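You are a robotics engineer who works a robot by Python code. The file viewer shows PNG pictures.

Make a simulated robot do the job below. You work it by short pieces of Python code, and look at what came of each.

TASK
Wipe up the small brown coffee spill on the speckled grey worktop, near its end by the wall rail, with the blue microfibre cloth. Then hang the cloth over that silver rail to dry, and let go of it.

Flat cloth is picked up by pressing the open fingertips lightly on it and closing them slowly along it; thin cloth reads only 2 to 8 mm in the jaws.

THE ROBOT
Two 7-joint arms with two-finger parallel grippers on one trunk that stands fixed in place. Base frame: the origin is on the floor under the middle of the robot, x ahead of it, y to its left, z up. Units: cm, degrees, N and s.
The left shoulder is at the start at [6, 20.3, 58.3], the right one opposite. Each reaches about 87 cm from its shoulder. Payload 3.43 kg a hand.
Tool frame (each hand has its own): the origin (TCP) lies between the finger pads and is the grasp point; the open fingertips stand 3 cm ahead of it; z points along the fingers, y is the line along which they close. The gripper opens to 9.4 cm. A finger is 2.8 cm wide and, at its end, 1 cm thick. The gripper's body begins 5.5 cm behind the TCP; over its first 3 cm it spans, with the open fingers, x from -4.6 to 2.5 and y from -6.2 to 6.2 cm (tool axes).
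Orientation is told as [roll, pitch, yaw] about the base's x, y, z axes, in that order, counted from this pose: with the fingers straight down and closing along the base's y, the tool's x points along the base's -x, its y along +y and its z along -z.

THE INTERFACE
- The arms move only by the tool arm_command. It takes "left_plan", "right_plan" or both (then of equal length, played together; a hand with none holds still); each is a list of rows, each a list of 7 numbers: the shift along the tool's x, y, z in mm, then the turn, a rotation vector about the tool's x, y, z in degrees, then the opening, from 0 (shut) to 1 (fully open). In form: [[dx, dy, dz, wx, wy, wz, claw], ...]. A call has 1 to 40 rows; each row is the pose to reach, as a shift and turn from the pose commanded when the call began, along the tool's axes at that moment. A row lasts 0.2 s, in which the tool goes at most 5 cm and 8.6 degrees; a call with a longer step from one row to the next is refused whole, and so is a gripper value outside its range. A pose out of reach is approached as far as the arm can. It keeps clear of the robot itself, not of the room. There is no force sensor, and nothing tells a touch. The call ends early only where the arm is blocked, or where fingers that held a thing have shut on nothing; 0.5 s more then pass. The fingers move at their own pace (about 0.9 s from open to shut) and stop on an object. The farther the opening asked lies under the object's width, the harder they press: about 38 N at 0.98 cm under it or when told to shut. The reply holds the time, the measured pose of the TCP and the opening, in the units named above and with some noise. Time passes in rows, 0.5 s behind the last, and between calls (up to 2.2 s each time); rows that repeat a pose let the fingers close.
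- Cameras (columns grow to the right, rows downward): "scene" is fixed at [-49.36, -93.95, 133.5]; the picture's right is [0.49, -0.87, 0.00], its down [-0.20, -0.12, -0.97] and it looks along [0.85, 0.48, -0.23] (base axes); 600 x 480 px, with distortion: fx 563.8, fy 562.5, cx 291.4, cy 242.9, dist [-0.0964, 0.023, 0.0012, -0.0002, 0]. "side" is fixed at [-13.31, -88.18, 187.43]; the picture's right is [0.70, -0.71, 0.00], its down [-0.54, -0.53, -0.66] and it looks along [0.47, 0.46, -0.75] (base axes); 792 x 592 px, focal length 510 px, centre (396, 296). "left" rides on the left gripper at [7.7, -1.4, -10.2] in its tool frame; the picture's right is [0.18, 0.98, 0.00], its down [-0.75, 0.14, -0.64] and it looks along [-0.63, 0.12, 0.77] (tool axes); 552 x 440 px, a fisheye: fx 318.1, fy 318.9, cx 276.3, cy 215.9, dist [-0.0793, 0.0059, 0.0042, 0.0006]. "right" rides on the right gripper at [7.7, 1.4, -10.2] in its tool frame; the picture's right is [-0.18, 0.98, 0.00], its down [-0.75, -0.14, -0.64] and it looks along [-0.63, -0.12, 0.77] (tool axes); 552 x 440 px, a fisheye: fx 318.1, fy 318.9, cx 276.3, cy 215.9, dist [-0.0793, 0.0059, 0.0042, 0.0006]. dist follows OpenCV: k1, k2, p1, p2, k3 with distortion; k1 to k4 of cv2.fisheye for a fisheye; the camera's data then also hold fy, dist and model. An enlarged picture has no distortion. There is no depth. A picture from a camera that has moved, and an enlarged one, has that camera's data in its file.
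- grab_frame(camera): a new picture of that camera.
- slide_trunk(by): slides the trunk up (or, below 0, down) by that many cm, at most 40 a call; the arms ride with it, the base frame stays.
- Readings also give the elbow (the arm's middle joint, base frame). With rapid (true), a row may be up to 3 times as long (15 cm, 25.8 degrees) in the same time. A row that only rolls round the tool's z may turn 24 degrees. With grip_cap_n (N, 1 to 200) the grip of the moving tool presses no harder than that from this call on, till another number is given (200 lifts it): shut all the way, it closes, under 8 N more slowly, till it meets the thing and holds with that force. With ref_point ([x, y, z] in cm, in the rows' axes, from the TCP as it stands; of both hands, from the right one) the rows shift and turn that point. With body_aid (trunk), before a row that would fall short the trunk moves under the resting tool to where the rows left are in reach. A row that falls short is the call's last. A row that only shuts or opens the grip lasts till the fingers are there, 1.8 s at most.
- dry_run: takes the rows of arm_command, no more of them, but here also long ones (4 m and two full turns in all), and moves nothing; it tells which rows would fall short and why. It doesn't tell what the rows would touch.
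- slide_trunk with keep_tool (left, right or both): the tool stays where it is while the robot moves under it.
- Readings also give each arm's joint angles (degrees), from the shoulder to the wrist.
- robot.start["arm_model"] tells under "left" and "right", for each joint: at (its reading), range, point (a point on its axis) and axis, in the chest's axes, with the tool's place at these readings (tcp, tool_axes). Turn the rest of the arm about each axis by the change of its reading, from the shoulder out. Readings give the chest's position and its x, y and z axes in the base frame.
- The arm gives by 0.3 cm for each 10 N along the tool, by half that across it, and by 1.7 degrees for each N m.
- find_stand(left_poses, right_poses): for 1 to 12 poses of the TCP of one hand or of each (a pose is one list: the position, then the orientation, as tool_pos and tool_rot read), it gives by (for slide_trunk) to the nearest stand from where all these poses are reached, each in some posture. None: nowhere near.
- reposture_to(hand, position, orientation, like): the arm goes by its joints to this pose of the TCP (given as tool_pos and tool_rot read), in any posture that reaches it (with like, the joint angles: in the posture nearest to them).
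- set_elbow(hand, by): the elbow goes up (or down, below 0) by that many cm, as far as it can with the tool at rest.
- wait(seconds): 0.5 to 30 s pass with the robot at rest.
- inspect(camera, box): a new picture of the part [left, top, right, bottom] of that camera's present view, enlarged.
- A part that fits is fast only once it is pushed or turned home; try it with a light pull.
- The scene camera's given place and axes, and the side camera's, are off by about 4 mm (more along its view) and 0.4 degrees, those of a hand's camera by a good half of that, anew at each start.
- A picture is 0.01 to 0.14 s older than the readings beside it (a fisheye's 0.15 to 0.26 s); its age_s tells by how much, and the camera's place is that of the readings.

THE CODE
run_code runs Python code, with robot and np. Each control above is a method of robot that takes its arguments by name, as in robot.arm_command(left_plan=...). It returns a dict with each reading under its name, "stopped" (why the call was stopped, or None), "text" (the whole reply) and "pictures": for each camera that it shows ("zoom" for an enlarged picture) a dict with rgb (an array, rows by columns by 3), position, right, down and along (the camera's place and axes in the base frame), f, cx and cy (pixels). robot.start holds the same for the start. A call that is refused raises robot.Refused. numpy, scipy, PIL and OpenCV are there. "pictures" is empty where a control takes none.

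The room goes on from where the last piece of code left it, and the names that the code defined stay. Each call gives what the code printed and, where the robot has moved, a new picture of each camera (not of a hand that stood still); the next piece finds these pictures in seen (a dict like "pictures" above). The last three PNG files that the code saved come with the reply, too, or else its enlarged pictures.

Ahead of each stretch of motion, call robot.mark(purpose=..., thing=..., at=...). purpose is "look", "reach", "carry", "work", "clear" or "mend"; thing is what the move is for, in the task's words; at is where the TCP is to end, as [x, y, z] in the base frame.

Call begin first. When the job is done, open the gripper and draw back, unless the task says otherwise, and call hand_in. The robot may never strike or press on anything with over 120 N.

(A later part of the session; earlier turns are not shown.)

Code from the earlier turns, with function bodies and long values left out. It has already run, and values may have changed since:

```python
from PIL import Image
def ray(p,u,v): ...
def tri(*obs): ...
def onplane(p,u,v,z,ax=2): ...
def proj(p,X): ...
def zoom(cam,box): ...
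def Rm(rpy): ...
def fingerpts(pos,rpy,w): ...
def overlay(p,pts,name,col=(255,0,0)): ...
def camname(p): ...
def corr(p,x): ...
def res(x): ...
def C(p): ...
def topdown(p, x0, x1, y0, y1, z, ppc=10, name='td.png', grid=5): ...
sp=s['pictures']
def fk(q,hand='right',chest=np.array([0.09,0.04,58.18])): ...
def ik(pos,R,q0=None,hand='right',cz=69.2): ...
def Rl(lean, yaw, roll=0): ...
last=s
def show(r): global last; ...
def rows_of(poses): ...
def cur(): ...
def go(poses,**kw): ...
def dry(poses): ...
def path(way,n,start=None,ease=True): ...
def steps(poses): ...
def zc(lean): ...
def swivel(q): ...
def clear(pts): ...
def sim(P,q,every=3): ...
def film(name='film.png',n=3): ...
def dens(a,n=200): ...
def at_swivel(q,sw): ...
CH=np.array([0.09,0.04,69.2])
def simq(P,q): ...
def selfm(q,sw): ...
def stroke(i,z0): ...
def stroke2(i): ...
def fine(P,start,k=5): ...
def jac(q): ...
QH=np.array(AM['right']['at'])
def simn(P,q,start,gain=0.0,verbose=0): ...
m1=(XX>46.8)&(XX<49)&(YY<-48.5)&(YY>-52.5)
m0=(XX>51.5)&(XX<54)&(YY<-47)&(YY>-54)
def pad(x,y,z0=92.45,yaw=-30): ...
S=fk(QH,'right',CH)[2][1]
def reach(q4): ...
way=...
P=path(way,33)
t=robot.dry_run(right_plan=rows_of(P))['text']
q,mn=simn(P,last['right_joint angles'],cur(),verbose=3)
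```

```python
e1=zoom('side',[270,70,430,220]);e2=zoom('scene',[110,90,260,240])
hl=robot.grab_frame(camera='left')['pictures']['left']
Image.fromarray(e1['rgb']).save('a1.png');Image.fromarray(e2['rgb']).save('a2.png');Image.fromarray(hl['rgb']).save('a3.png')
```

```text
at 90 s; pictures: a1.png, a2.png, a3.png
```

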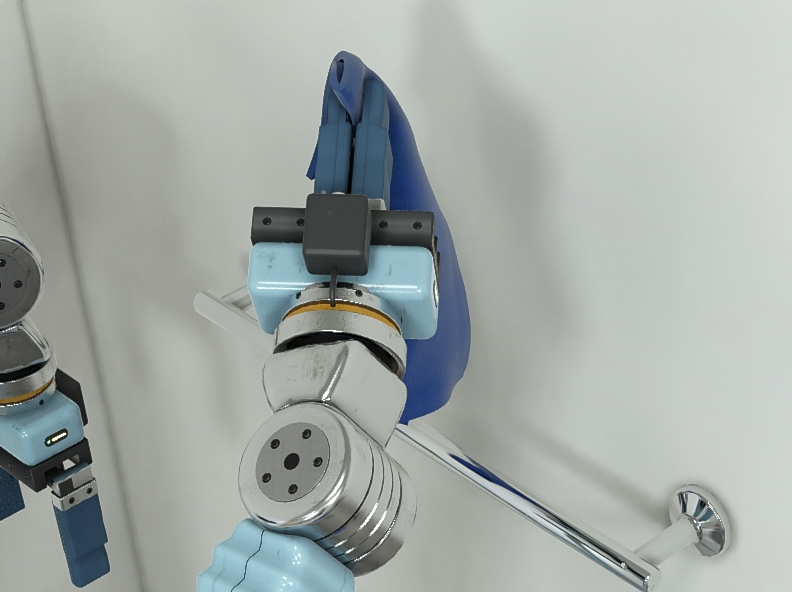

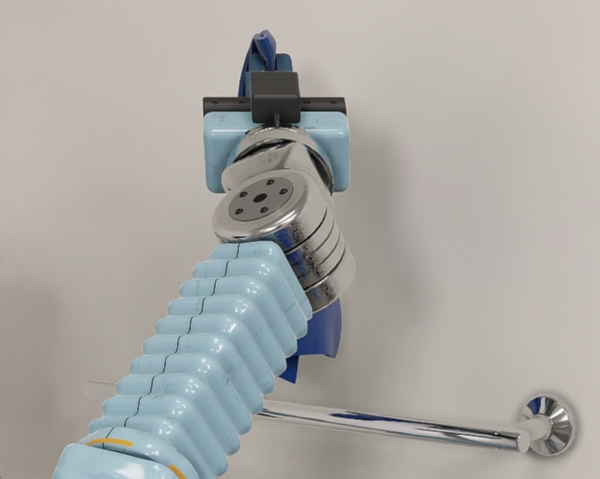

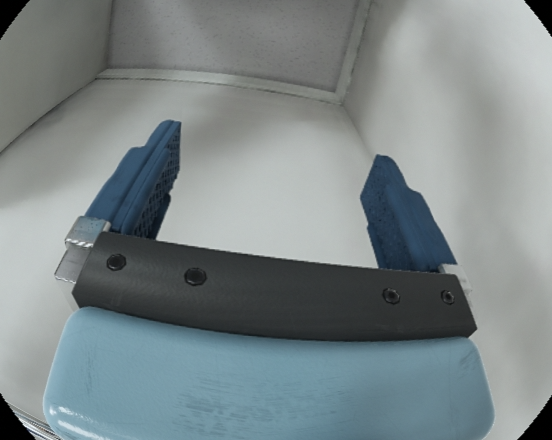

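```python
f1=zoom('side',[335,145,395,190]);f2=zoom('scene',[165,175,225,225])
Image.fromarray(np.clip((f1['rgb']/255.)**0.7*255,0,255).astype(np.uint8)).save('a1.png');Image.fromarray(np.clip((f2['rgb']/255.)**0.7*255,0,255).astype(np.uint8)).save('a2.png')
hz=robot.grab_frame(camera='right')['pictures']['right'];Image.fromarray(np.clip((hz['rgb']/255.)**0.6*255,0,255).astype(np.uint8)).save('a3.png')
E1,E2=C(e1),C(e2)
edge1=np.array([(470,330),(468,360),(463,377),(452,388),(448,402),(430,414),(408,422),(400,423)],float)
for p2 in[(341,320),(335,358),(322,354),(298,355),(295,383),(282,377)]:
    best=min((tri((E1,*p1),(E2,*p2))+(p1.round(),) for p1 in dens(edge1)),key=lambda t:t[1][0]);print(p2,best)
for p1 in[(463,377),(448,402),(408,423)]:
    print(p1,[tri((E1,*p1),(E2,*p2)) for p2 in[(335,358),(295,383)]])
```

```text
(341, 320) (array([ 60.99,  -6.18, 114.75]), [0.0, 0.0], array([470., 336.]))
(335, 358) (array([ 62.76,  -4.  , 111.31]), [0.0, 0.0], array([468., 357.]))
(322, 354) (array([ 55.66,  -8.49, 112.94]), [0.0, 0.0], array([435., 411.]))
(298, 355) (array([ 53.22,  -8.21, 113.18]), [0.0, 0.0], array([402., 423.]))
(295, 383) (array([ 56.06,  -5.41, 110.39]), [0.01, 0.01], array([408., 422.]))
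(282, 377) (array([ 55.01,  -5.4 , 110.93]), [0.29, 0.29], array([400., 423.]))
(463, 377) [(array([ 60.58,  -5.79, 111.74]), [0.02, 0.02]), (array([ 63.15,  -1.08, 108.65]), [1.32, 1.32])]
(448, 402) [(array([ 57.46,  -8.04, 112.41]), [0.2, 0.2]), (array([ 59.88,  -3.5 , 109.4 ]), [1.06, 1.06])]
(408, 423) [(array([ 53.55, -10.02, 113.4 ]), [1.17, 1.17]), (array([ 55.93,  -5.52, 110.41]), [0.0, 0.0])]
at 90 s; pictures: a1.png, a2.png, a3.png
```

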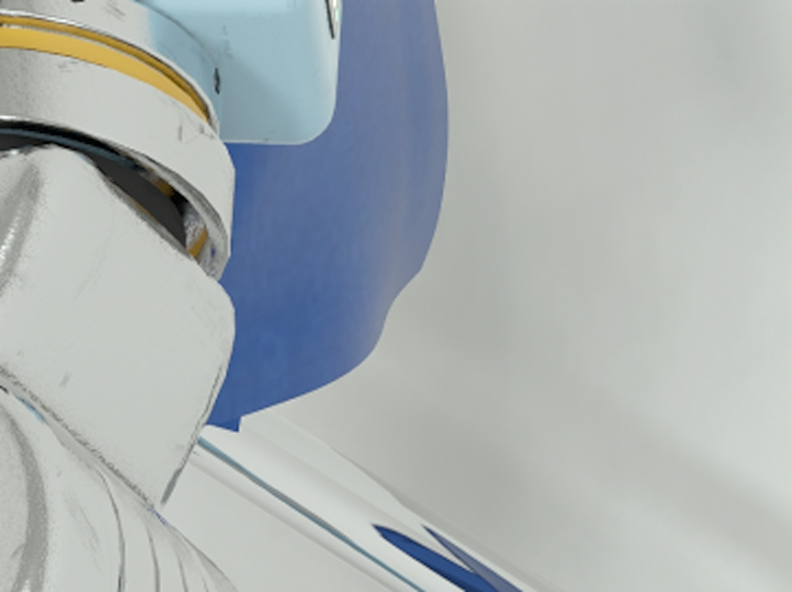

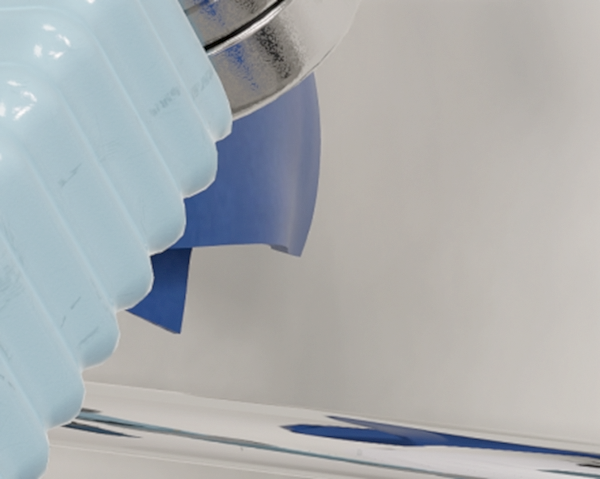

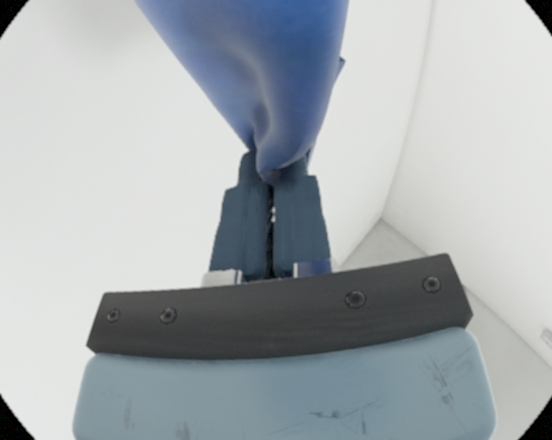

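```python
way=[([57,-7.6,134],Rl(118,14),0),([61.5,-8,133.2],Rl(120,0),0)]
P=path(way,14)
steps(P);t=robot.dry_run(right_plan=rows_of(P))['text'];print(t);q,mn=simn(P,last['right_joint angles'],cur(),verbose=3);print(q,mn)
def look(b1=[280,70,440,230],b2=[120,90,280,260]):
    global e1,e2,E1,E2
    e1=zoom('side',b1);e2=zoom('scene',b2);E1,E2=C(e1),C(e2)
if 'every row' in t:
    robot.mark(purpose='carry',thing='blue microfibre cloth',at=[float(v) for v in P[-1][0]-3*P[-1][1][:,2]])
    r=go(P);look()
```

```text
max step 1.26 3.51 14
every row is in reach
[ 53.5  -7.1 134. ] [-65.  12. -45.  55.  65.  19. -67.] elbow [ 12.3 -24.4 103. ] wrist [ 36.3 -19.1 123.2] [17.2, 19.9, 19.9]
[ 55.   -7.4 134. ] [-74.  15. -55.  56.  55.   9. -58.] elbow [ 11.9 -22.3 103.3] wrist [ 36.  -16.  123.1] [18.7, 21.8, 21.8]
[ 57.   -7.6 134. ] [-79.  26. -74.  53.  53.   6. -45.] elbow [ 12.3 -16.8 103.1] wrist [ 36.9 -12.6 123. ] [20.1, 26.4, 26.4]
[ 60.2  -7.9 133.5] [-73.  40. -92.  47.  58.   7. -30.] elbow [ 15.8 -10.5 100.9] wrist [ 39.8  -9.1 121.9] [20.1, 31.4, 31.4]
[ -68.8   46.  -101.2   43.1   59.2    9.   -20.2] [17.1, 19.7]
t 94.0 stopped None pos [58.91, -7.9, 131.39] rot [-180.0, -60.2, 180.0] w 0.68 q [-70.3, 45.3, -99.9, 44.5, 56.0, 8.0, -19.3] elbow [17.37, -8.58, 99.79] trunk [-24.8, 0.2]
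  tip [ 61.51  -7.9  132.88] cmd tip [ 61.5  -8.  133.2] rot err [-0.   0.2  0. ]
at 94 s; pictures: scene, right, side, 140_zoom.png, 141_zoom.png
```

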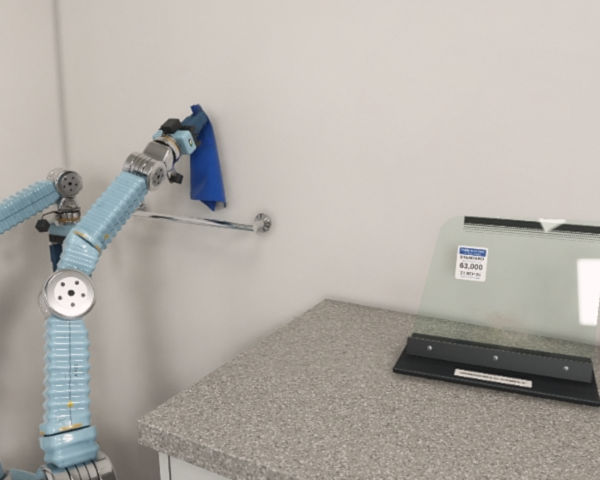

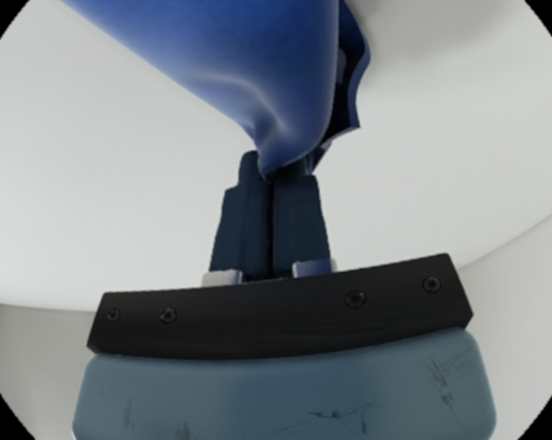

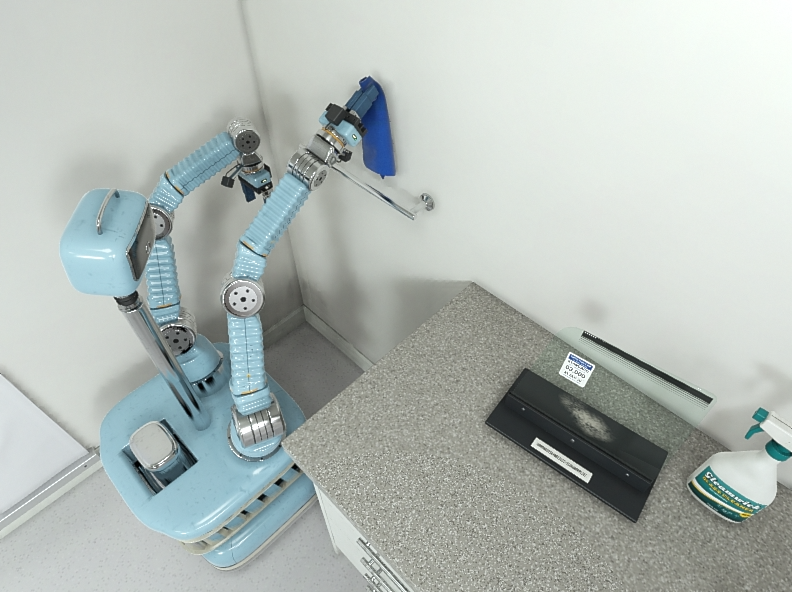

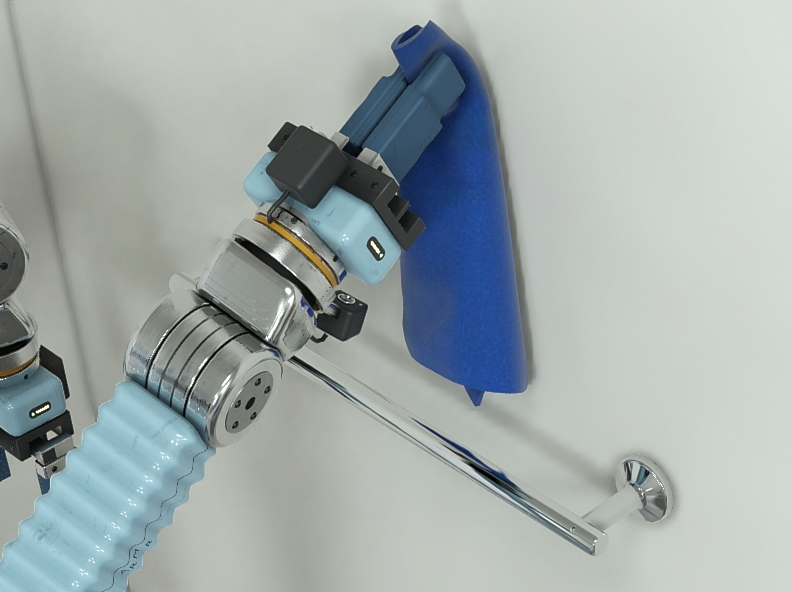

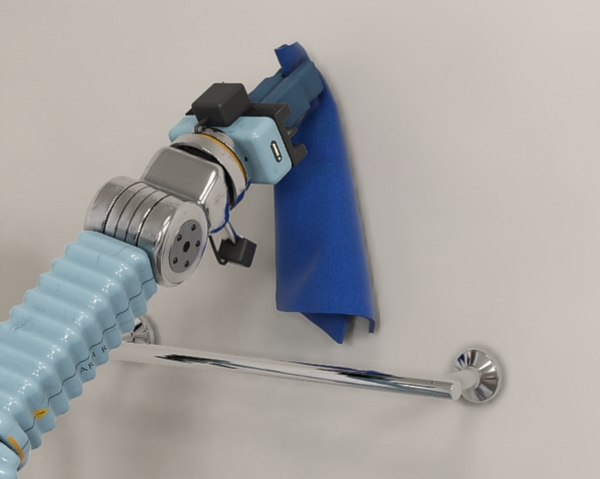

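```python
edge1=np.array([(403,325),(406,345),(415,360),(440,374),(465,387),(490,392),(515,393),(526,390)],float)
for p2 in[(276,305),(280,311),(300,312),(325,313),(345,315),(360,316),(374,322)]:
    best=min((tri((E1,*p1),(E2,*p2))+(p1.round(),) for p1 in dens(edge1)),key=lambda t:t[1][0]);print(p2,best)
print(tri((E1,477,407),(E2,341,344)))
way=[([62.1,-8,130],Rl(120,0),0),([62.1,-8,124],Rl(117,0),0)]
P=path(way,9)
steps(P);dry(P);q,mn=simn(P+path([([61.5,-8,118],Rl(105,0),0),([56,-8,116],Rl(100,0),0),([50,-8,110],Rl(100,0),0)],12,start=P[-1]),last['right_joint angles'],cur(),verbose=3);print(q,mn)
print('head',tri((C(sp['side']),170,245),(C(sp['side']),170,245)) if 0 else onplane(C(seen['side']),155,215,0,1),onplane(C(seen['side']),145,280,0,1),onplane(C(seen['side']),160,360,0,1))
```

```text
(276, 305) (array([ 60.01,  -4.81, 112.76]), [0.0, 0.0], array([405., 338.]))
(280, 311) (array([ 59.72,  -5.46, 112.31]), [0.01, 0.01], array([409., 350.]))
(300, 312) (array([ 59.01,  -8.26, 112.53]), [0.01, 0.01], array([429., 368.]))
(325, 313) (array([ 59.03, -11.02, 112.65]), [0.01, 0.01], array([458., 383.]))
(345, 315) (array([ 59.78, -12.61, 112.49]), [0.01, 0.01], array([483., 391.]))
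(360, 316) (array([ 60.66, -13.56, 112.36]), [0.01, 0.01], array([502., 392.]))
(374, 322) (array([ 62.55, -13.66, 111.58]), [0.0, 0.0], array([523., 391.]))
(array([ 60.98, -10.98, 109.65]), [0.15, 0.15])
max step 1.32 0.66 9
every row is in reach
[ 62.1  -8.  130.6] [-74.  40. -88.  53.  52.  -2. -29.] elbow [ 15.5  -9.9 100.8] wrist [ 41.7  -8.  118.9] [20.1, 31.9, 31.9]
[ 62.1  -8.  126.7] [-81.  34. -81.  65.  43. -11. -31.] elbow [ 12.7 -12.  102.1] wrist [ 41.4  -8.  115.5] [20.1, 30.4, 30.4]
[ 62.1  -8.  124. ] [-84.  32. -79.  72.  40. -16. -31.] elbow [ 11.6 -13.1 102.6] wrist [ 41.2  -8.  113.3] [20.1, 29.6, 29.6]
[ 61.8  -8.  119.6] [-91.  33. -87.  79.  46. -11. -34.] elbow [  9.4 -12.1 102.7] wrist [ 39.7  -8.  111.8] [20.1, 30.5, 30.5]
[ 58.1  -8.  116.7] [-102.   40. -104.   87.   52.    0.  -33.] elbow [  4.8  -9.1 101.9] wrist [ 35.1  -8.  111.9] [20.1, 33.1, 33.1]
[ 52.7  -8.  113.5] [-118.   42. -113.  100.   51.   -2.  -34.] elbow [ -1.3  -9.7 101.4] wrist [ 29.6  -8.  109.4] [20.1, 32.5, 32.5]
[ 50.  -8. 110.] [-128.   41. -116.  110.   50.   -9.  -34.] elbow [ -4.4 -11.8 101.1] wrist [ 26.9  -8.  105.9] [20.1, 31.1, 31.0]
[-127.8   40.9 -115.7  110.    49.5   -9.2  -33.9] [20.1, 29.6]
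head [  9.22   0.   122.69] [  1.89   0.   109.55] [-3.69  0.   85.74]
at 96 s; pictures: scene, side
```

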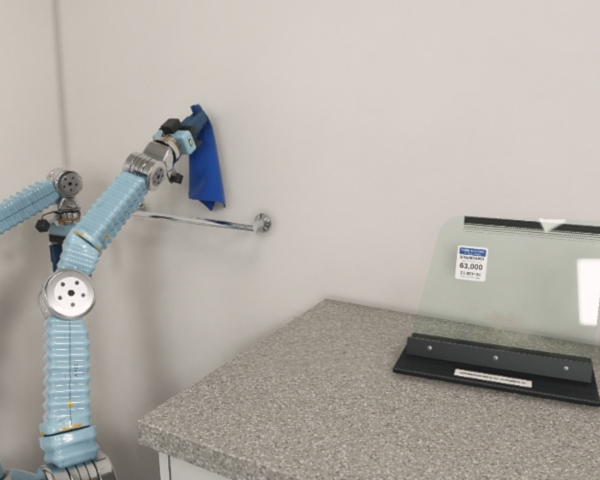

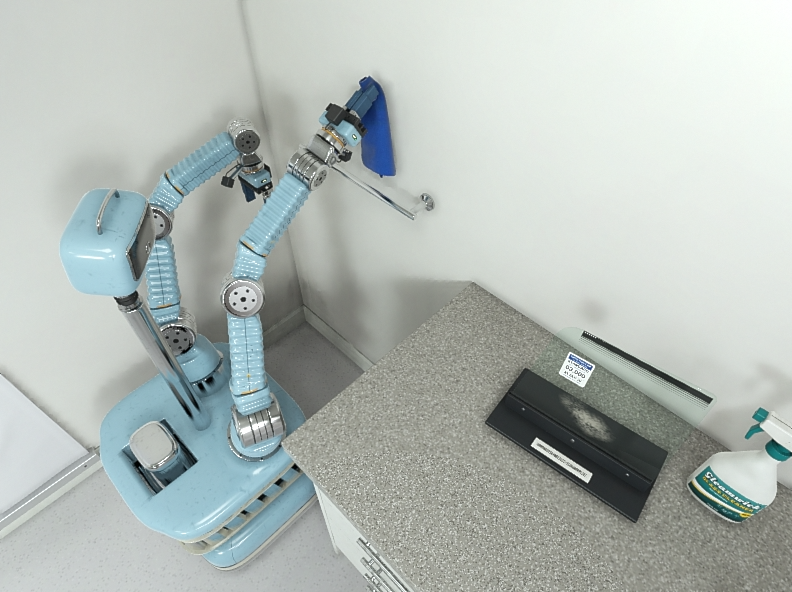

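```python
way=[([62.2,-8,130.5],Rl(120,0),0),([62.2,-8,127],Rl(119,0),0),([62.1,-8,123.5],Rl(115,0),0)]
P=path(way,10)
steps(P);dry(P)
robot.mark(purpose='carry',thing='blue microfibre cloth',at=[float(v) for v in P[-1][0]-3*P[-1][1][:,2]])
r=go(P);look([290,95,440,235],[130,120,290,280])
```

```text
max step 1.22 1.4 10
every row is in reach
t 98.9 stopped None pos [59.28, -7.88, 121.98] rot [-179.5, -64.8, 179.7] w 0.68 q [-85.7, 31.3, -80.3, 73.1, 43.5, -14.3, -35.3] elbow [11.04, -13.23, 102.94] trunk [-24.8, 0.2]
  tip [ 61.99  -7.87 123.26] cmd tip [ 62.1  -8.  123.5] rot err [-0.21 -0.2   0.15]
at 99 s; pictures: scene, right, side, 147_zoom.png, 148_zoom.png
```

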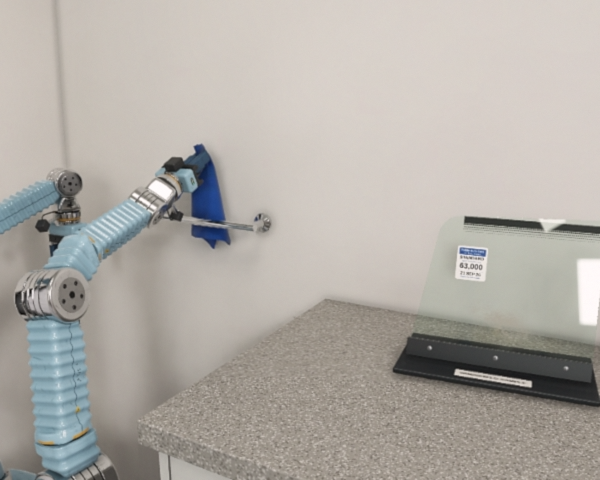

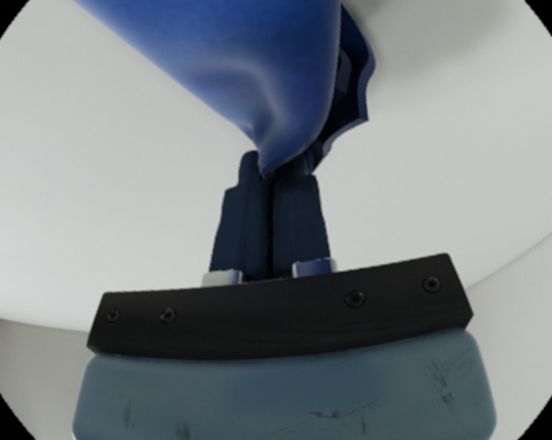

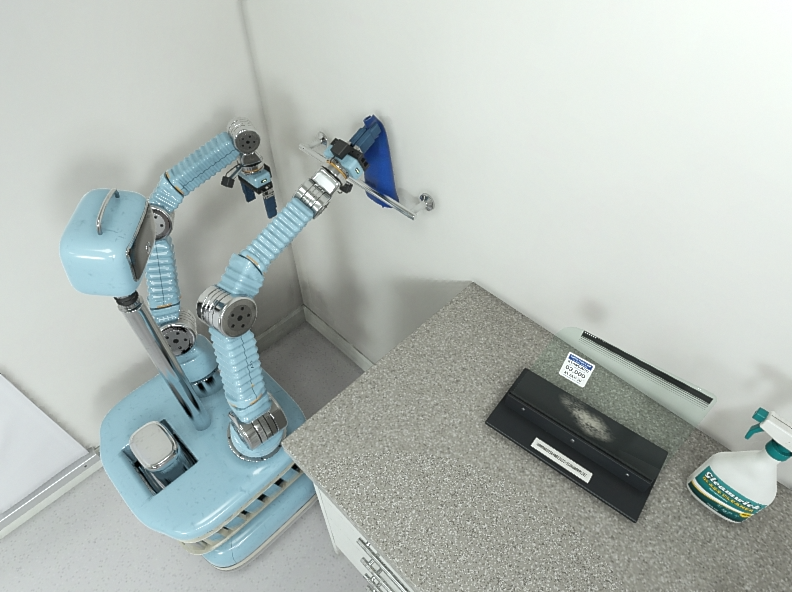

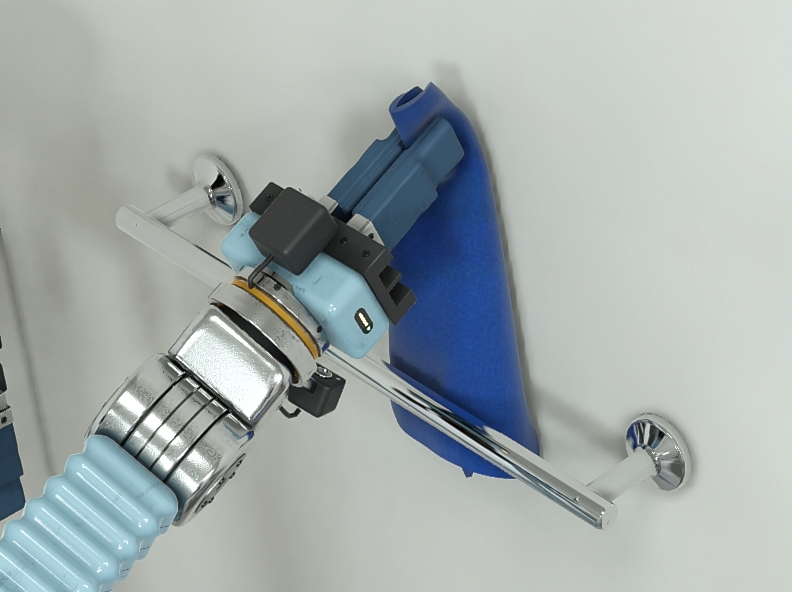

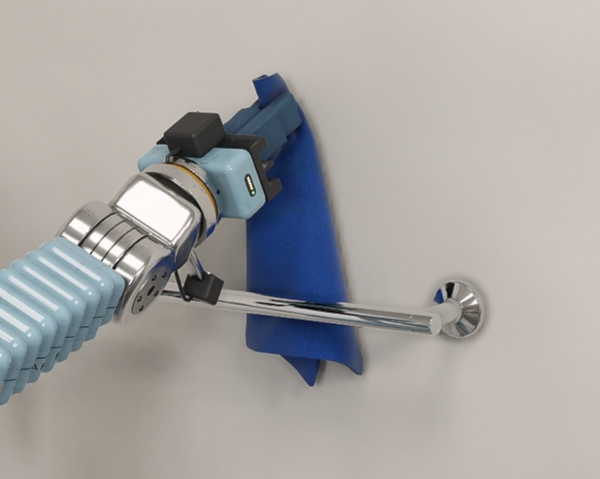

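```python
way1=[([60,-8,120],Rl(115,3),0),([55.5,-8,117.8],Rl(118,11),0),([51.6,-8,113.5],Rl(122,18),0)]
way2=[([49.9,-8,108.5],Rl(125,22),0),([51.5,-8,103],Rl(127,22),0)]
P=path(way1,13);P2=path(way2,10,start=P[-1])
steps(P);dry(P+P2);print(simn(P+P2,last['right_joint angles'],cur(),verbose=3))
print([round(float(np.hypot(*((t+R@np.array([7.7,1.4,-13.2]))[[0,2]]-[58.35,107.3]))),1) for t,R,g in P+P2])
```

```text
max step 1.41 2.31 13
every row is in reach
[ 60.8  -8.  121. ] [-90.  25. -77.  82.  36. -21. -34.] elbow [  9.5 -16.4 103.4] wrist [ 39.6  -8.7 111. ] [20.1, 27.0, 27.0]
[ 57.6  -8.  118.8] [-101.   13.  -77.   93.   26.  -29.  -35.] elbow [  7.8 -23.  103.7] wrist [ 36.8 -10.6 108.3] [18.3, 21.4, 21.4]
[ 54.2  -8.  116.7] [-116.   -9.  -74.  104.   23.  -41.  -55.] elbow [ 11.  -34.  100.6] wrist [ 34.2 -12.6 105.3] [9.6, 11.5, 11.5]
[ 51.8  -8.  113.8] [-113.  -19.  -66.  114.   15.  -46.  -56.] elbow [ 12.9 -38.7  97.7] wrist [ 32.7 -14.  101.4] [5.0, 6.8, 6.8]
[ 50.9  -8.  112.2] [-113.  -22.  -65.  118.   12.  -49.  -55.] elbow [ 13.4 -40.1  96.6] wrist [ 32.2 -14.4  99.5] [3.5, 5.6, 5.6]
[ 49.9  -8.  108.3] [-114.  -27.  -68.  125.    2.  -54.  -52.] elbow [ 15.  -42.2  94.4] wrist [ 32.1 -15.2  94.8] [0.9, 3.4, 3.4]
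[ 50.8  -8.  104.3] [-119.  -30.  -78.  129.   -5.  -61.  -49.] elbow [ 17.2 -42.4  93.3] wrist [ 33.3 -15.1  90.3] [0.2, 2.3, 2.0]
(array([-122. ,  -31.3,  -81.9,  129.9,   -8.4,  -63. ,  -48.3]), [0.0, 1.7])
[6.1, 6.0, 6.4, 7.1, 8.1, 9.3, 10.5, 11.6, 12.6, 13.6, 14.7, 15.5, 15.8, 16.1, 16.9, 18.0, 18.9, 19.7, 20.5, 21.2, 21.8, 22.3, 22.4]
at 100 s; pictures: scene, side
```

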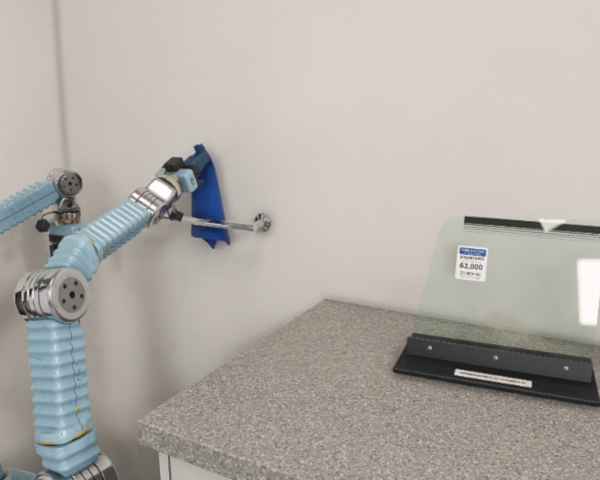

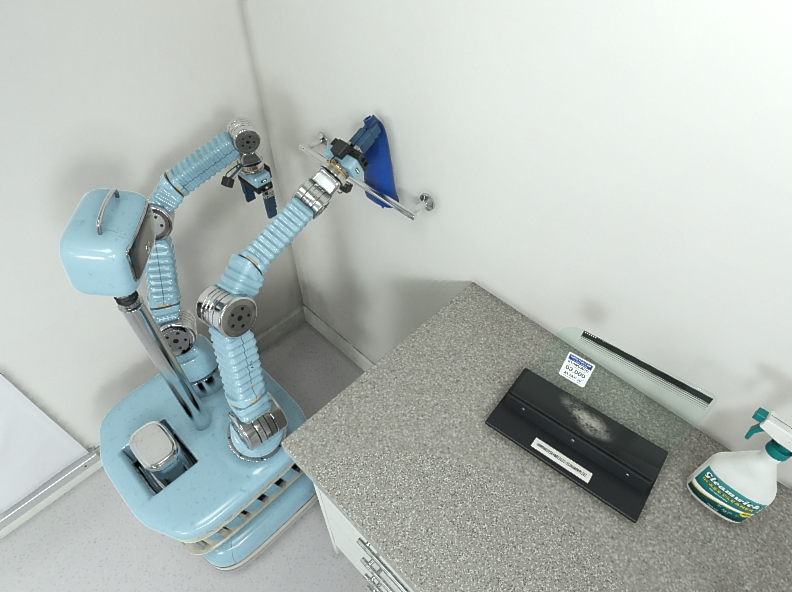

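```python
def arc(yw,l2=125):
    f=lambda a:115+(l2-115)*a
    w1=[([60,-8,120],Rl(115,yw*0.15),0),([55.5,-8,117.8],Rl(f(0.3),yw*0.5),0),([51.6,-8,113.5],Rl(f(0.65),yw*0.8),0)]
    w2=[([49.9,-8,108.5],Rl(f(0.9),yw),0),([51.5,-8,103],Rl(l2,yw),0)]
    P=path(w1,13);P2=path(w2,10,start=P[-1]);P3=path([([45,-8,100],Rl(100,yw),1)],8,start=P2[-1])
    return P,P2,P3
def trace(P,q,start):
    out=[];mn=99;a=start
    for p in P:
        q,m=simn([p],q,a);a=p;mn=min(mn,m[0]);out.append((q,fk(q,'right',CH)[2][3]))
    return out,mn
for dz in(0,-9,-12):
    CH=np.array([0.09,0.04,69.2]);q=np.array(last['right_joint angles'])
    for k in range(1,13):
        CH=np.array([0.09,0.04,69.2+dz*k/12]);q,_=simn([cur()],q,cur())
    print('dz',dz,q)
    for yw,l2 in[(0,115),(0,125),(6,115),(12,115),(-6,125)]:
        P,P2,P3=arc(yw,l2);o,mn=trace(P+P2+P3,q,cur())
        print('  ',yw,l2,'min clear',mn,'q1 min',min(a[0][0] for a in o),[o[i][1].round().tolist() for i in(12,22,30)],o[22][0].round())
CH=np.array([0.09,0.04,69.2])
```

```text
dz 0 [-84.8  32.  -80.5  72.3  44.4 -13.7 -35.2]
   0 115 min clear 19.3 q1 min -147.6 [[1.0, -20.0, 103.0], [3.0, -21.0, 104.0], [-8.0, -18.0, 101.0]] [-123.   18.  -95.  127.   29.  -57.  -28.]
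   0 125 min clear 18.5 q1 min -149.2 [[3.0, -22.0, 104.0], [6.0, -19.0, 104.0], [-8.0, -19.0, 101.0]] [-106.   21.  -82.  128.   22.  -71.  -19.]
   6 115 min clear 15.7 q1 min -152.7 [[1.0, -23.0, 103.0], [5.0, -27.0, 103.0], [-8.0, -21.0, 101.0]] [-138.    9. -108.  128.   21.  -57.  -30.]
   12 115 min clear 14.8 q1 min -158.3 [[2.0, -25.0, 103.0], [5.0, -28.0, 103.0], [-7.0, -23.0, 101.0]] [-149.    9. -122.  129.   11.  -53.  -23.]
   -6 125 min clear 20.1 q1 min -144.4 [[2.0, -17.0, 103.0], [5.0, -14.0, 103.0], [-7.0, -17.0, 101.0]] [-106.   30.  -84.  127.   30.  -69.  -18.]
dz -9 [ -65.2   48.3 -108.9   37.9   60.8   19.3  -12.2]
   0 115 min clear 20.1 q1 min -137.9 [[1.0, -15.0, 94.0], [0.0, -19.0, 94.0], [-9.0, -11.0, 90.0]] [-128.   25. -105.  113.   34.  -38.  -31.]
   0 125 min clear 20.1 q1 min -140.2 [[2.0, -18.0, 95.0], [3.0, -20.0, 95.0], [-9.0, -12.0, 90.0]] [-120.   21.  -96.  116.   24.  -55.  -26.]
   6 115 min clear 16.0 q1 min -147.5 [[1.0, -20.0, 95.0], [2.0, -25.0, 94.0], [-9.0, -17.0, 91.0]] [-142.   16. -113.  114.   28.  -40.  -34.]
   12 115 min clear 13.1 q1 min -157.4 [[3.0, -24.0, 94.0], [3.0, -28.0, 94.0], [-8.0, -22.0, 92.0]] [-156.   12. -127.  115.   18.  -37.  -29.]
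   -6 125 min clear 20.1 q1 min -131.6 [[1.0, -13.0, 94.0], [2.0, -13.0, 94.0], [-9.0, -4.0, 87.0]] [-115.   33.  -96.  115.   32.  -52.  -21.]
dz -12 [ -64.    51.8 -115.6   37.4   65.    24.3  -11.3]
   0 115 min clear 19.1 q1 min -138.6 [[2.0, -15.0, 91.0], [1.0, -21.0, 91.0], [-8.0, -8.0, 86.0]] [-131.   20. -104.  108.   40.  -37.  -43.]
   0 125 min clear 16.0 q1 min -143.2 [[4.0, -20.0, 92.0], [5.0, -24.0, 92.0], [-8.0, -7.0, 86.0]] [-125.   12.  -94.  111.   27.  -54.  -39.]
   6 115 min clear 13.7 q1 min -150.2 [[3.0, -21.0, 92.0], [3.0, -27.0, 91.0], [-8.0, -16.0, 88.0]] [-149.   12. -116.  109.   34.  -38.  -45.]
   12 115 min clear 20.1 q1 min -126.5 [[3.0, -5.0, 88.0], [3.0, 1.0, 85.0], [-7.0, -7.0, 86.0]] [-102.   61. -126.  109.  147.   41. -104.]
   -6 125 min clear 20.1 q1 min -136.2 [[2.0, -14.0, 91.0], [2.0, -16.0, 91.0], [-8.0, -12.0, 88.0]] [-117.   28.  -95.  110.   34.  -50.  -30.]
at 100 s; pictures: none, as the robot has not moved
```

```python
P,P2,P3=arc(-5,127)
o,mn=trace(P+P2,last['right_joint angles'],cur());print(mn,[a[0][0] for a in o],[a[1].round().tolist() for a in o[::3]])
steps(P);t=robot.dry_run(right_plan=rows_of(P+P2))['text'];print(t)
if 'every row' in t and mn>15 and min(a[0][0] for a in o)>-127:
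    robot.mark(purpose='carry',thing='blue microfibre cloth',at=[float(v) for v in P2[-1][0]-3*P2[-1][1][:,2]])
    r=go(P);look([300,125,440,245],[120,160,280,290])
```

```text
20.1 [np.float64(-85.5), np.float64(-87.6), np.float64(-90.8), np.float64(-94.1), np.float64(-97.7), np.float64(-102.0), np.float64(-106.4), np.float64(-110.1), np.float64(-113.3), np.float64(-116.1), np.float64(-118.4), np.float64(-119.6), np.float64(-120.0), np.float64(-120.4), np.float64(-121.2), np.float64(-121.4), np.float64(-120.3), np.float64(-118.2), np.float64(-115.7), np.float64(-112.4), np.float64(-108.4), np.float64(-105.0), np.float64(-103.8)] [[11.0, -13.0, 103.0], [8.0, -15.0, 103.0], [5.0, -17.0, 104.0], [3.0, -18.0, 104.0], [2.0, -18.0, 104.0], [2.0, -18.0, 104.0], [3.0, -17.0, 104.0], [5.0, -14.0, 103.0]]
max step 1.42 1.08 13
every row is in reach
t 102.4 stopped None pos [49.02, -7.75, 111.84] rot [-179.4, -57.5, 175.6] w 0.68 q [-121.3, 23.5, -96.0, 112.3, 33.1, -50.2, -33.5] elbow [2.13, -18.75, 103.74] trunk [-24.8, 0.2]
  tip [ 51.54  -7.91 113.45] cmd tip [ 51.6  -8.  113.5] rot err [-0.3   0.32  0.11]
at 103 s; pictures: scene, right, side, 154_zoom.png, 155_zoom.png
```

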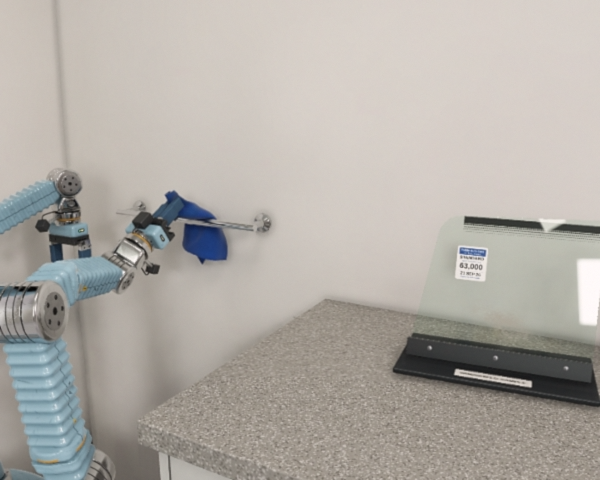

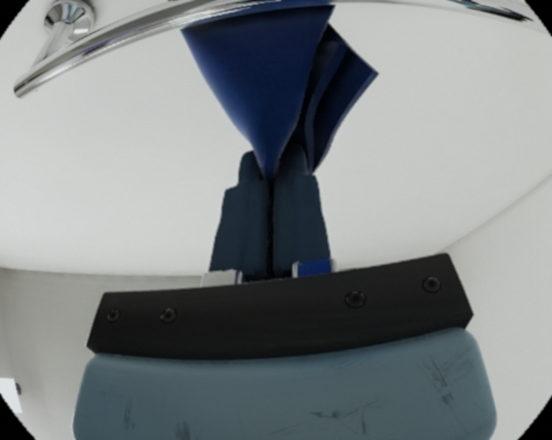

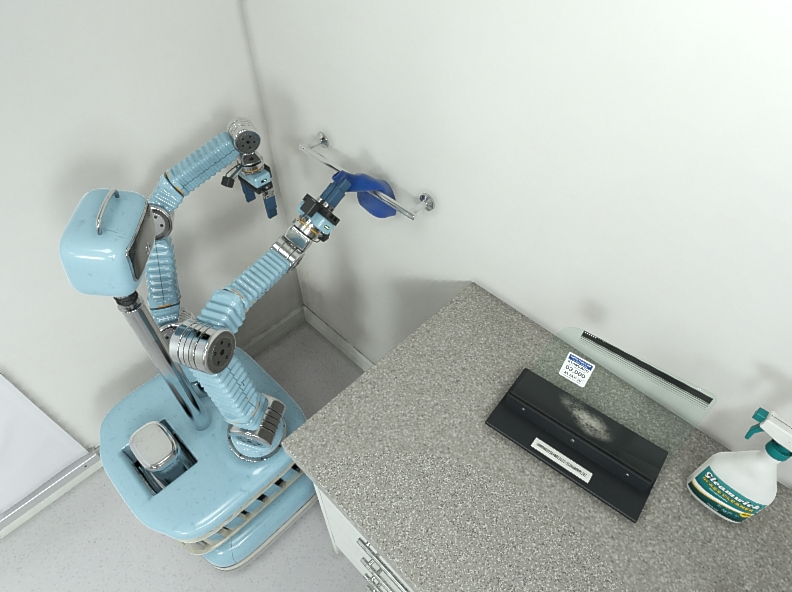

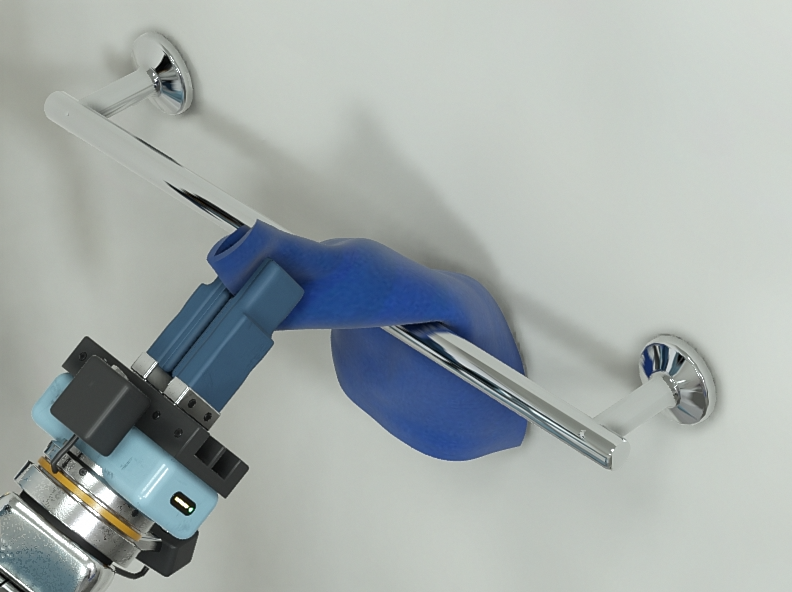

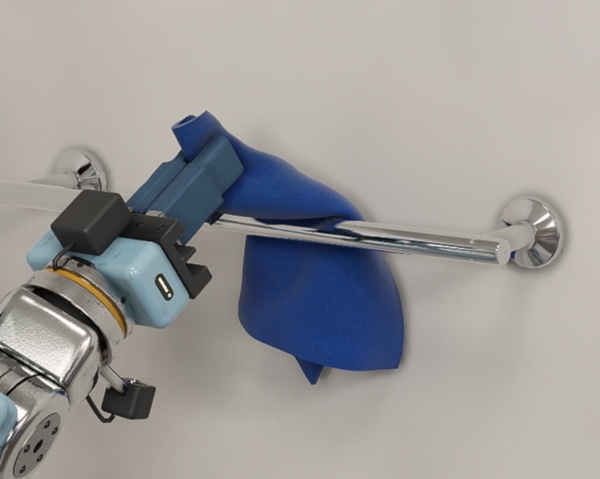

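```python
edge1=np.array([(331,345),(335,375),(350,400),(385,428),(420,452),(460,461),(495,455),(522,446)],float)
for p2 in[(239,315),(248,335),(280,350),(320,364),(360,371),(398,368)]:
    best=min((tri((E1,*p1),(E2,*p2))+(p1.round(),) for p1 in dens(edge1)),key=lambda t:t[1][0]);print(p2,best)
print(onplane(E2,314,385,62,0))
h=seen['right'];print(proj(h,[[58.35,y,107.3] for y in(-24.9,-13,-8,-4)]).round())
print([onplane(h,378,73,z) for z in(109,110,111,112)])
U,V=np.meshgrid(np.linspace(-12.5,12.5,101),np.linspace(-3.4,21.6,101))
dist=np.hypot(np.maximum(abs(U)-1.5,0),V)
print([(d,round(float((dist<d).mean()),2)) for d in(8,9,10,11,12,13)])
```

```text
(239, 315) (array([ 60.06,  -1.67, 100.13]), [0.0, 0.0], array([332., 350.]))
(248, 335) (array([59.35, -2.99, 99.  ]), [0.01, 0.01], array([340., 383.]))
(280, 350) (array([59.  , -6.07, 98.39]), [0.0, 0.0], array([374., 419.]))
(320, 364) (array([59.39, -9.17, 97.7 ]), [0.01, 0.01], array([418., 451.]))
(360, 371) (array([ 61.39, -11.07,  96.99]), [0.01, 0.01], array([468., 460.]))
(398, 368) (array([ 64.44, -12.05,  96.63]), [0.01, 0.01], array([519., 447.]))
[62.   -6.54 95.23]
[[ 20.  80.]
 [155.  12.]
 [250. -13.]
 [335. -21.]]
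[array([ 53.13,  -3.15, 109.  ]), array([ 54.05,  -2.84, 110.  ]), array([ 54.97,  -2.52, 111.  ]), array([ 55.88,  -2.21, 112.  ])]
[(8, 0.3), (9, 0.35), (10, 0.42), (11, 0.48), (12, 0.54), (13, 0.59)]
at 103 s; pictures: none, as the robot has not moved
```

```python
P2=path([([50.1,-8,108.8],Rl(126,-5),0),([52.0,-8,103.6],Rl(129,-5),0)],10)
o,mn=trace(P2,last['right_joint angles'],cur());print(mn,[a[0][0] for a in o],[a[1].round().tolist() for a in o[::3]])
steps(P2);t=robot.dry_run(right_plan=rows_of(P2))['text'];print(t)
if 'every row' in t and mn>15:
    robot.mark(purpose='carry',thing='blue microfibre cloth',at=[float(v) for v in P2[-1][0]-3*P2[-1][1][:,2]])
    r=go(P2);look([310,150,440,260],[130,185,280,305])
```

```text
20.1 [np.float64(-120.4), np.float64(-121.1), np.float64(-120.9), np.float64(-119.6), np.float64(-117.3), np.float64(-114.2), np.float64(-110.3), np.float64(-105.8), np.float64(-102.1), np.float64(-100.9)] [[2.0, -19.0, 104.0], [2.0, -18.0, 104.0], [4.0, -16.0, 103.0], [6.0, -13.0, 103.0]]
max step 1.39 0.89 10
every row is in reach
t 105.2 stopped None pos [49.76, -7.58, 101.64] rot [-179.5, -51.2, 174.9] w 0.68 q [-101.7, 29.8, -80.8, 126.0, 26.7, -73.5, -15.4] elbow [6.15, -13.67, 103.24] trunk [-24.8, 0.2]
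  tip [ 52.09  -7.76 103.52] cmd tip [ 52.   -8.  103.6] rot err [-0.3   0.23  0.29]
at 106 s; pictures: scene, right, side, 159_zoom.png, 160_zoom.png
```

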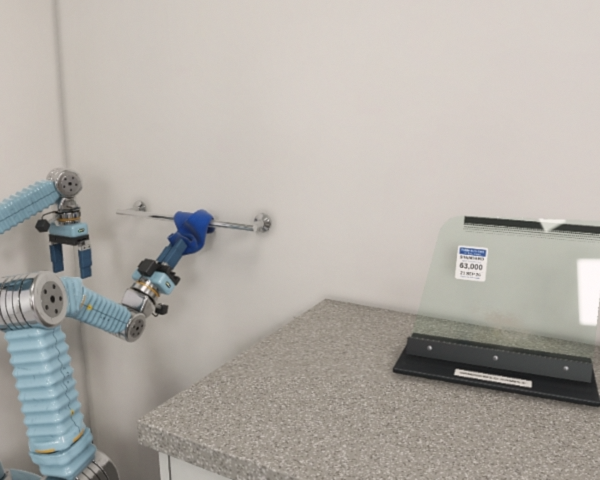

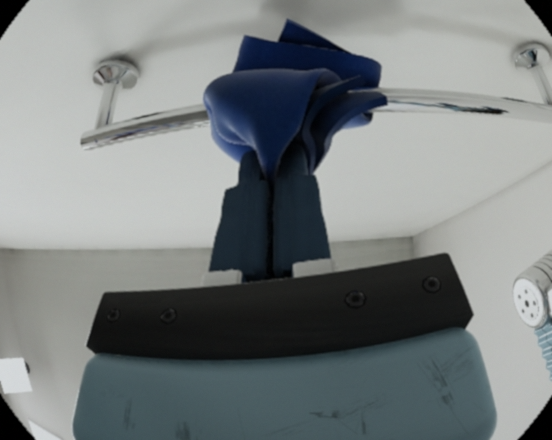

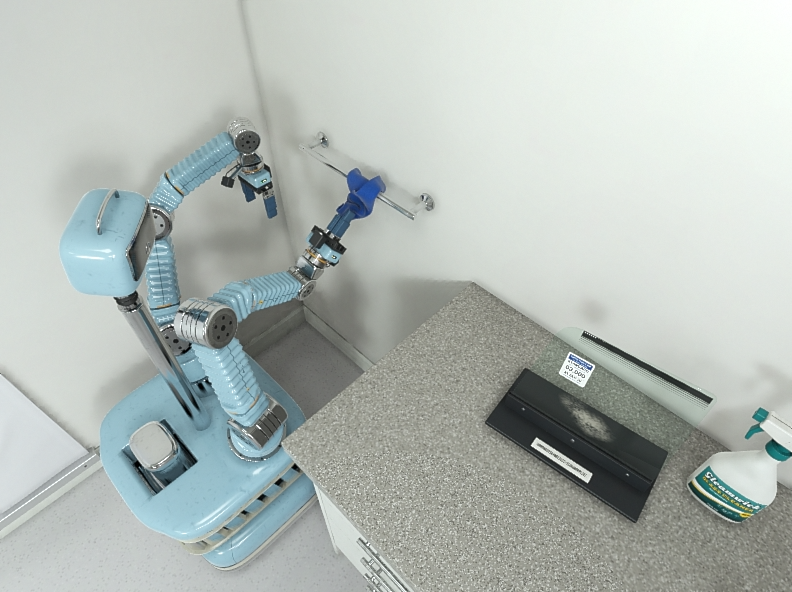

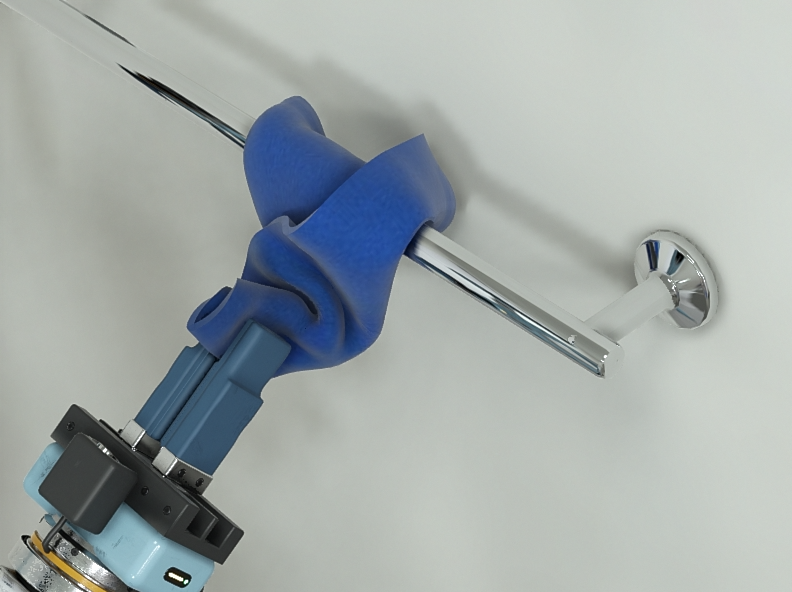

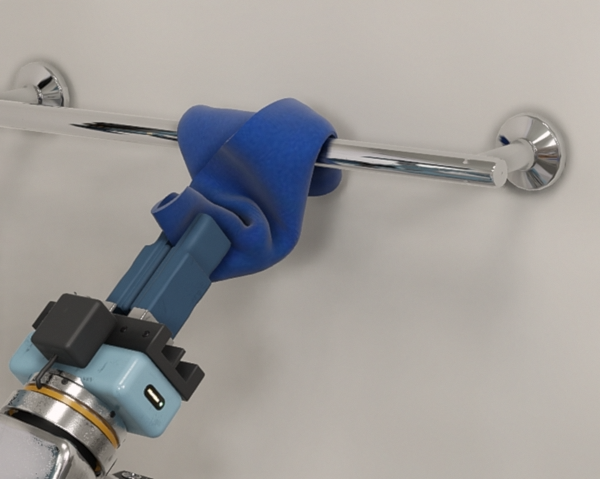

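```python
h=robot.grab_frame(camera='right')['pictures']['right']
for uv in[(288,19),(244,36),(380,65),(387,100),(372,120)]:
    print(uv,[onplane(h,*uv,x,0).tolist() for x in(56,59.5,61,62.5)])
print([onplane(E2,322,196,x,0).tolist() for x in(59.5,61,62.5)])
print(tri((E1,422,134),(E2,335,127)),tri((E1,453,215),(E2,338,187)),tri((E1,380,335),(E2,295,247)),tri((E1,335,366),(E2,262,270)))
hz=zoom('right',[180,0,410,200]);Image.fromarray(np.clip((hz['rgb']/255.)**0.55*255,0,255).astype(np.uint8)).save('a3.png')
f1=zoom('side',[330,155,410,225]);f2=zoom('scene',[160,200,230,262])
Image.fromarray(np.clip((f1['rgb']/255.)**0.8*255,0,255).astype(np.uint8)).save('a1.png');Image.fromarray(np.clip((f2['rgb']/255.)**0.7*255,0,255).astype(np.uint8)).save('a2.png')
```

```text
(288, 19) [[56.0, -6.56, 97.85], [59.5, -6.76, 101.1], [61.0, -6.85, 102.49], [62.5, -6.93, 103.88]]
(244, 36) [[56.0, -8.44, 98.56], [59.5, -9.36, 102.07], [61.0, -9.75, 103.58], [62.5, -10.14, 105.08]]
(380, 65) [[56.0, -2.53, 101.25], [59.5, -1.22, 105.77], [61.0, -0.66, 107.71], [62.5, -0.09, 109.65]]
(387, 100) [[56.0, -1.64, 104.65], [59.5, 0.01, 110.46], [61.0, 0.72, 112.94], [62.5, 1.43, 115.43]]
(372, 120) [[56.0, -2.22, 107.19], [59.5, -0.78, 113.95], [61.0, -0.17, 116.85], [62.5, 0.45, 119.75]]
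[[59.5, -10.99, 104.25], [61.0, -9.84, 103.84], [62.5, -8.69, 103.43]]
(array([ 64.1 ,  -7.79, 107.77]), [0.74, 0.74]) (array([ 64.18,  -8.74, 103.71]), [0.03, 0.03]) (array([ 57.03, -10.77, 101.47]), [0.07, 0.07]) (array([ 54.72,  -9.98, 100.42]), [0.05, 0.05])
at 106 s; pictures: a3.png, a1.png, a2.png
```

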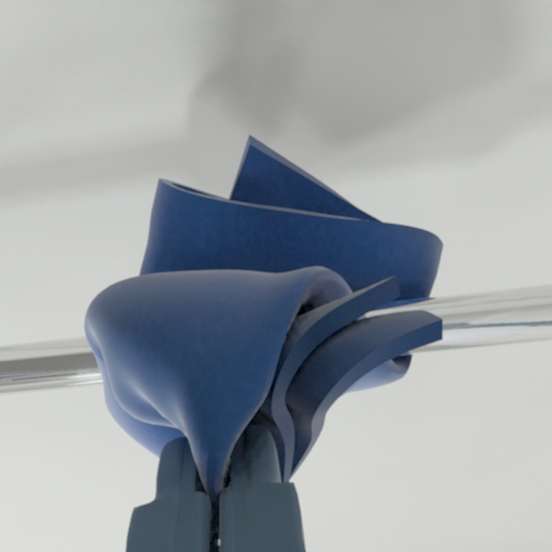

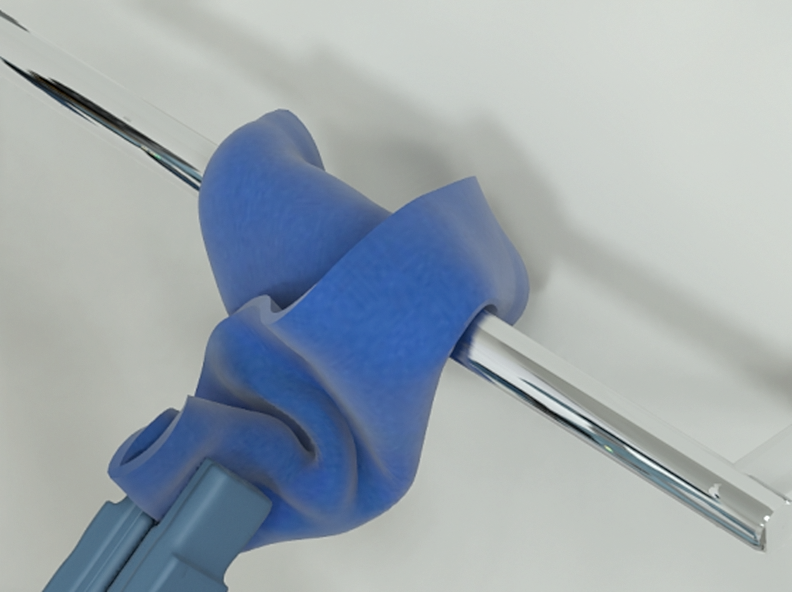

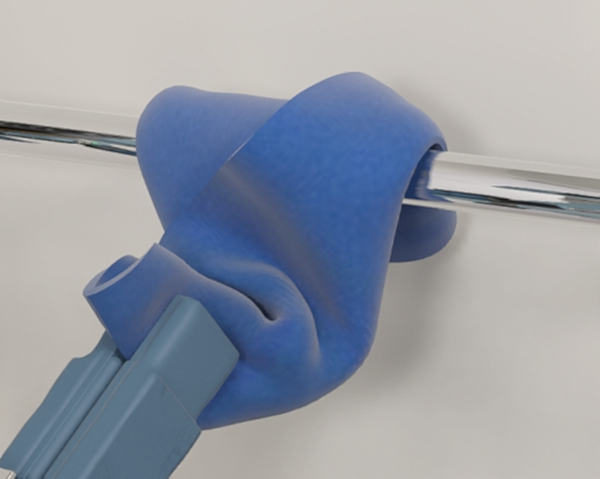

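```python
P=path([([51.2,-8,109],Rl(132,-5),0),([53.0,-8,114.2],Rl(133,-5),0)],10)
o,mn=trace(P,last['right_joint angles'],cur());print(mn,[a[0][0] for a in o],[a[1].round().tolist() for a in o[::3]])
def camclear(P): return [round(float(np.hypot(*((t+R@np.array([7.7,1.4,-13.2]))[[0,2]]-[58.35,107.3]))),1) for t,R,g in P]
print(camclear(P))
steps(P);t=robot.dry_run(right_plan=rows_of(P))['text'];print(t)
if 'every row' in t and mn>15:
    robot.mark(purpose='mend',thing='blue microfibre cloth',at=[float(v) for v in P[-1][0]-3*P[-1][1][:,2]])
    r=go(P);look([310,140,440,250],[130,170,280,290])
```

```text
20.1 [np.float64(-101.6), np.float64(-103.2), np.float64(-104.8), np.float64(-105.9), np.float64(-106.7), np.float64(-107.3), np.float64(-106.9), np.float64(-105.7), np.float64(-104.4), np.float64(-103.9)] [[6.0, -13.0, 103.0], [5.0, -15.0, 103.0], [5.0, -16.0, 103.0], [6.0, -15.0, 103.0]]
[21.2, 20.5, 19.5, 18.4, 17.3, 16.3, 15.1, 13.7, 12.7, 12.3]
max step 1.4 0.75 10
every row is in reach
t 108.8 stopped None pos [50.73, -7.71, 112.21] rot [-179.9, -47.0, 174.9] w 0.68 q [-104.6, 26.7, -85.1, 110.5, 25.0, -62.0, -22.8] elbow [5.62, -15.51, 103.63] trunk [-24.8, 0.2]
  tip [ 52.92  -7.9  114.26] cmd tip [ 53.   -8.  114.2] rot err [-0.07  0.01 -0.03]
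at 109 s; pictures: scene, right, side, 168_zoom.png, 169_zoom.png
```

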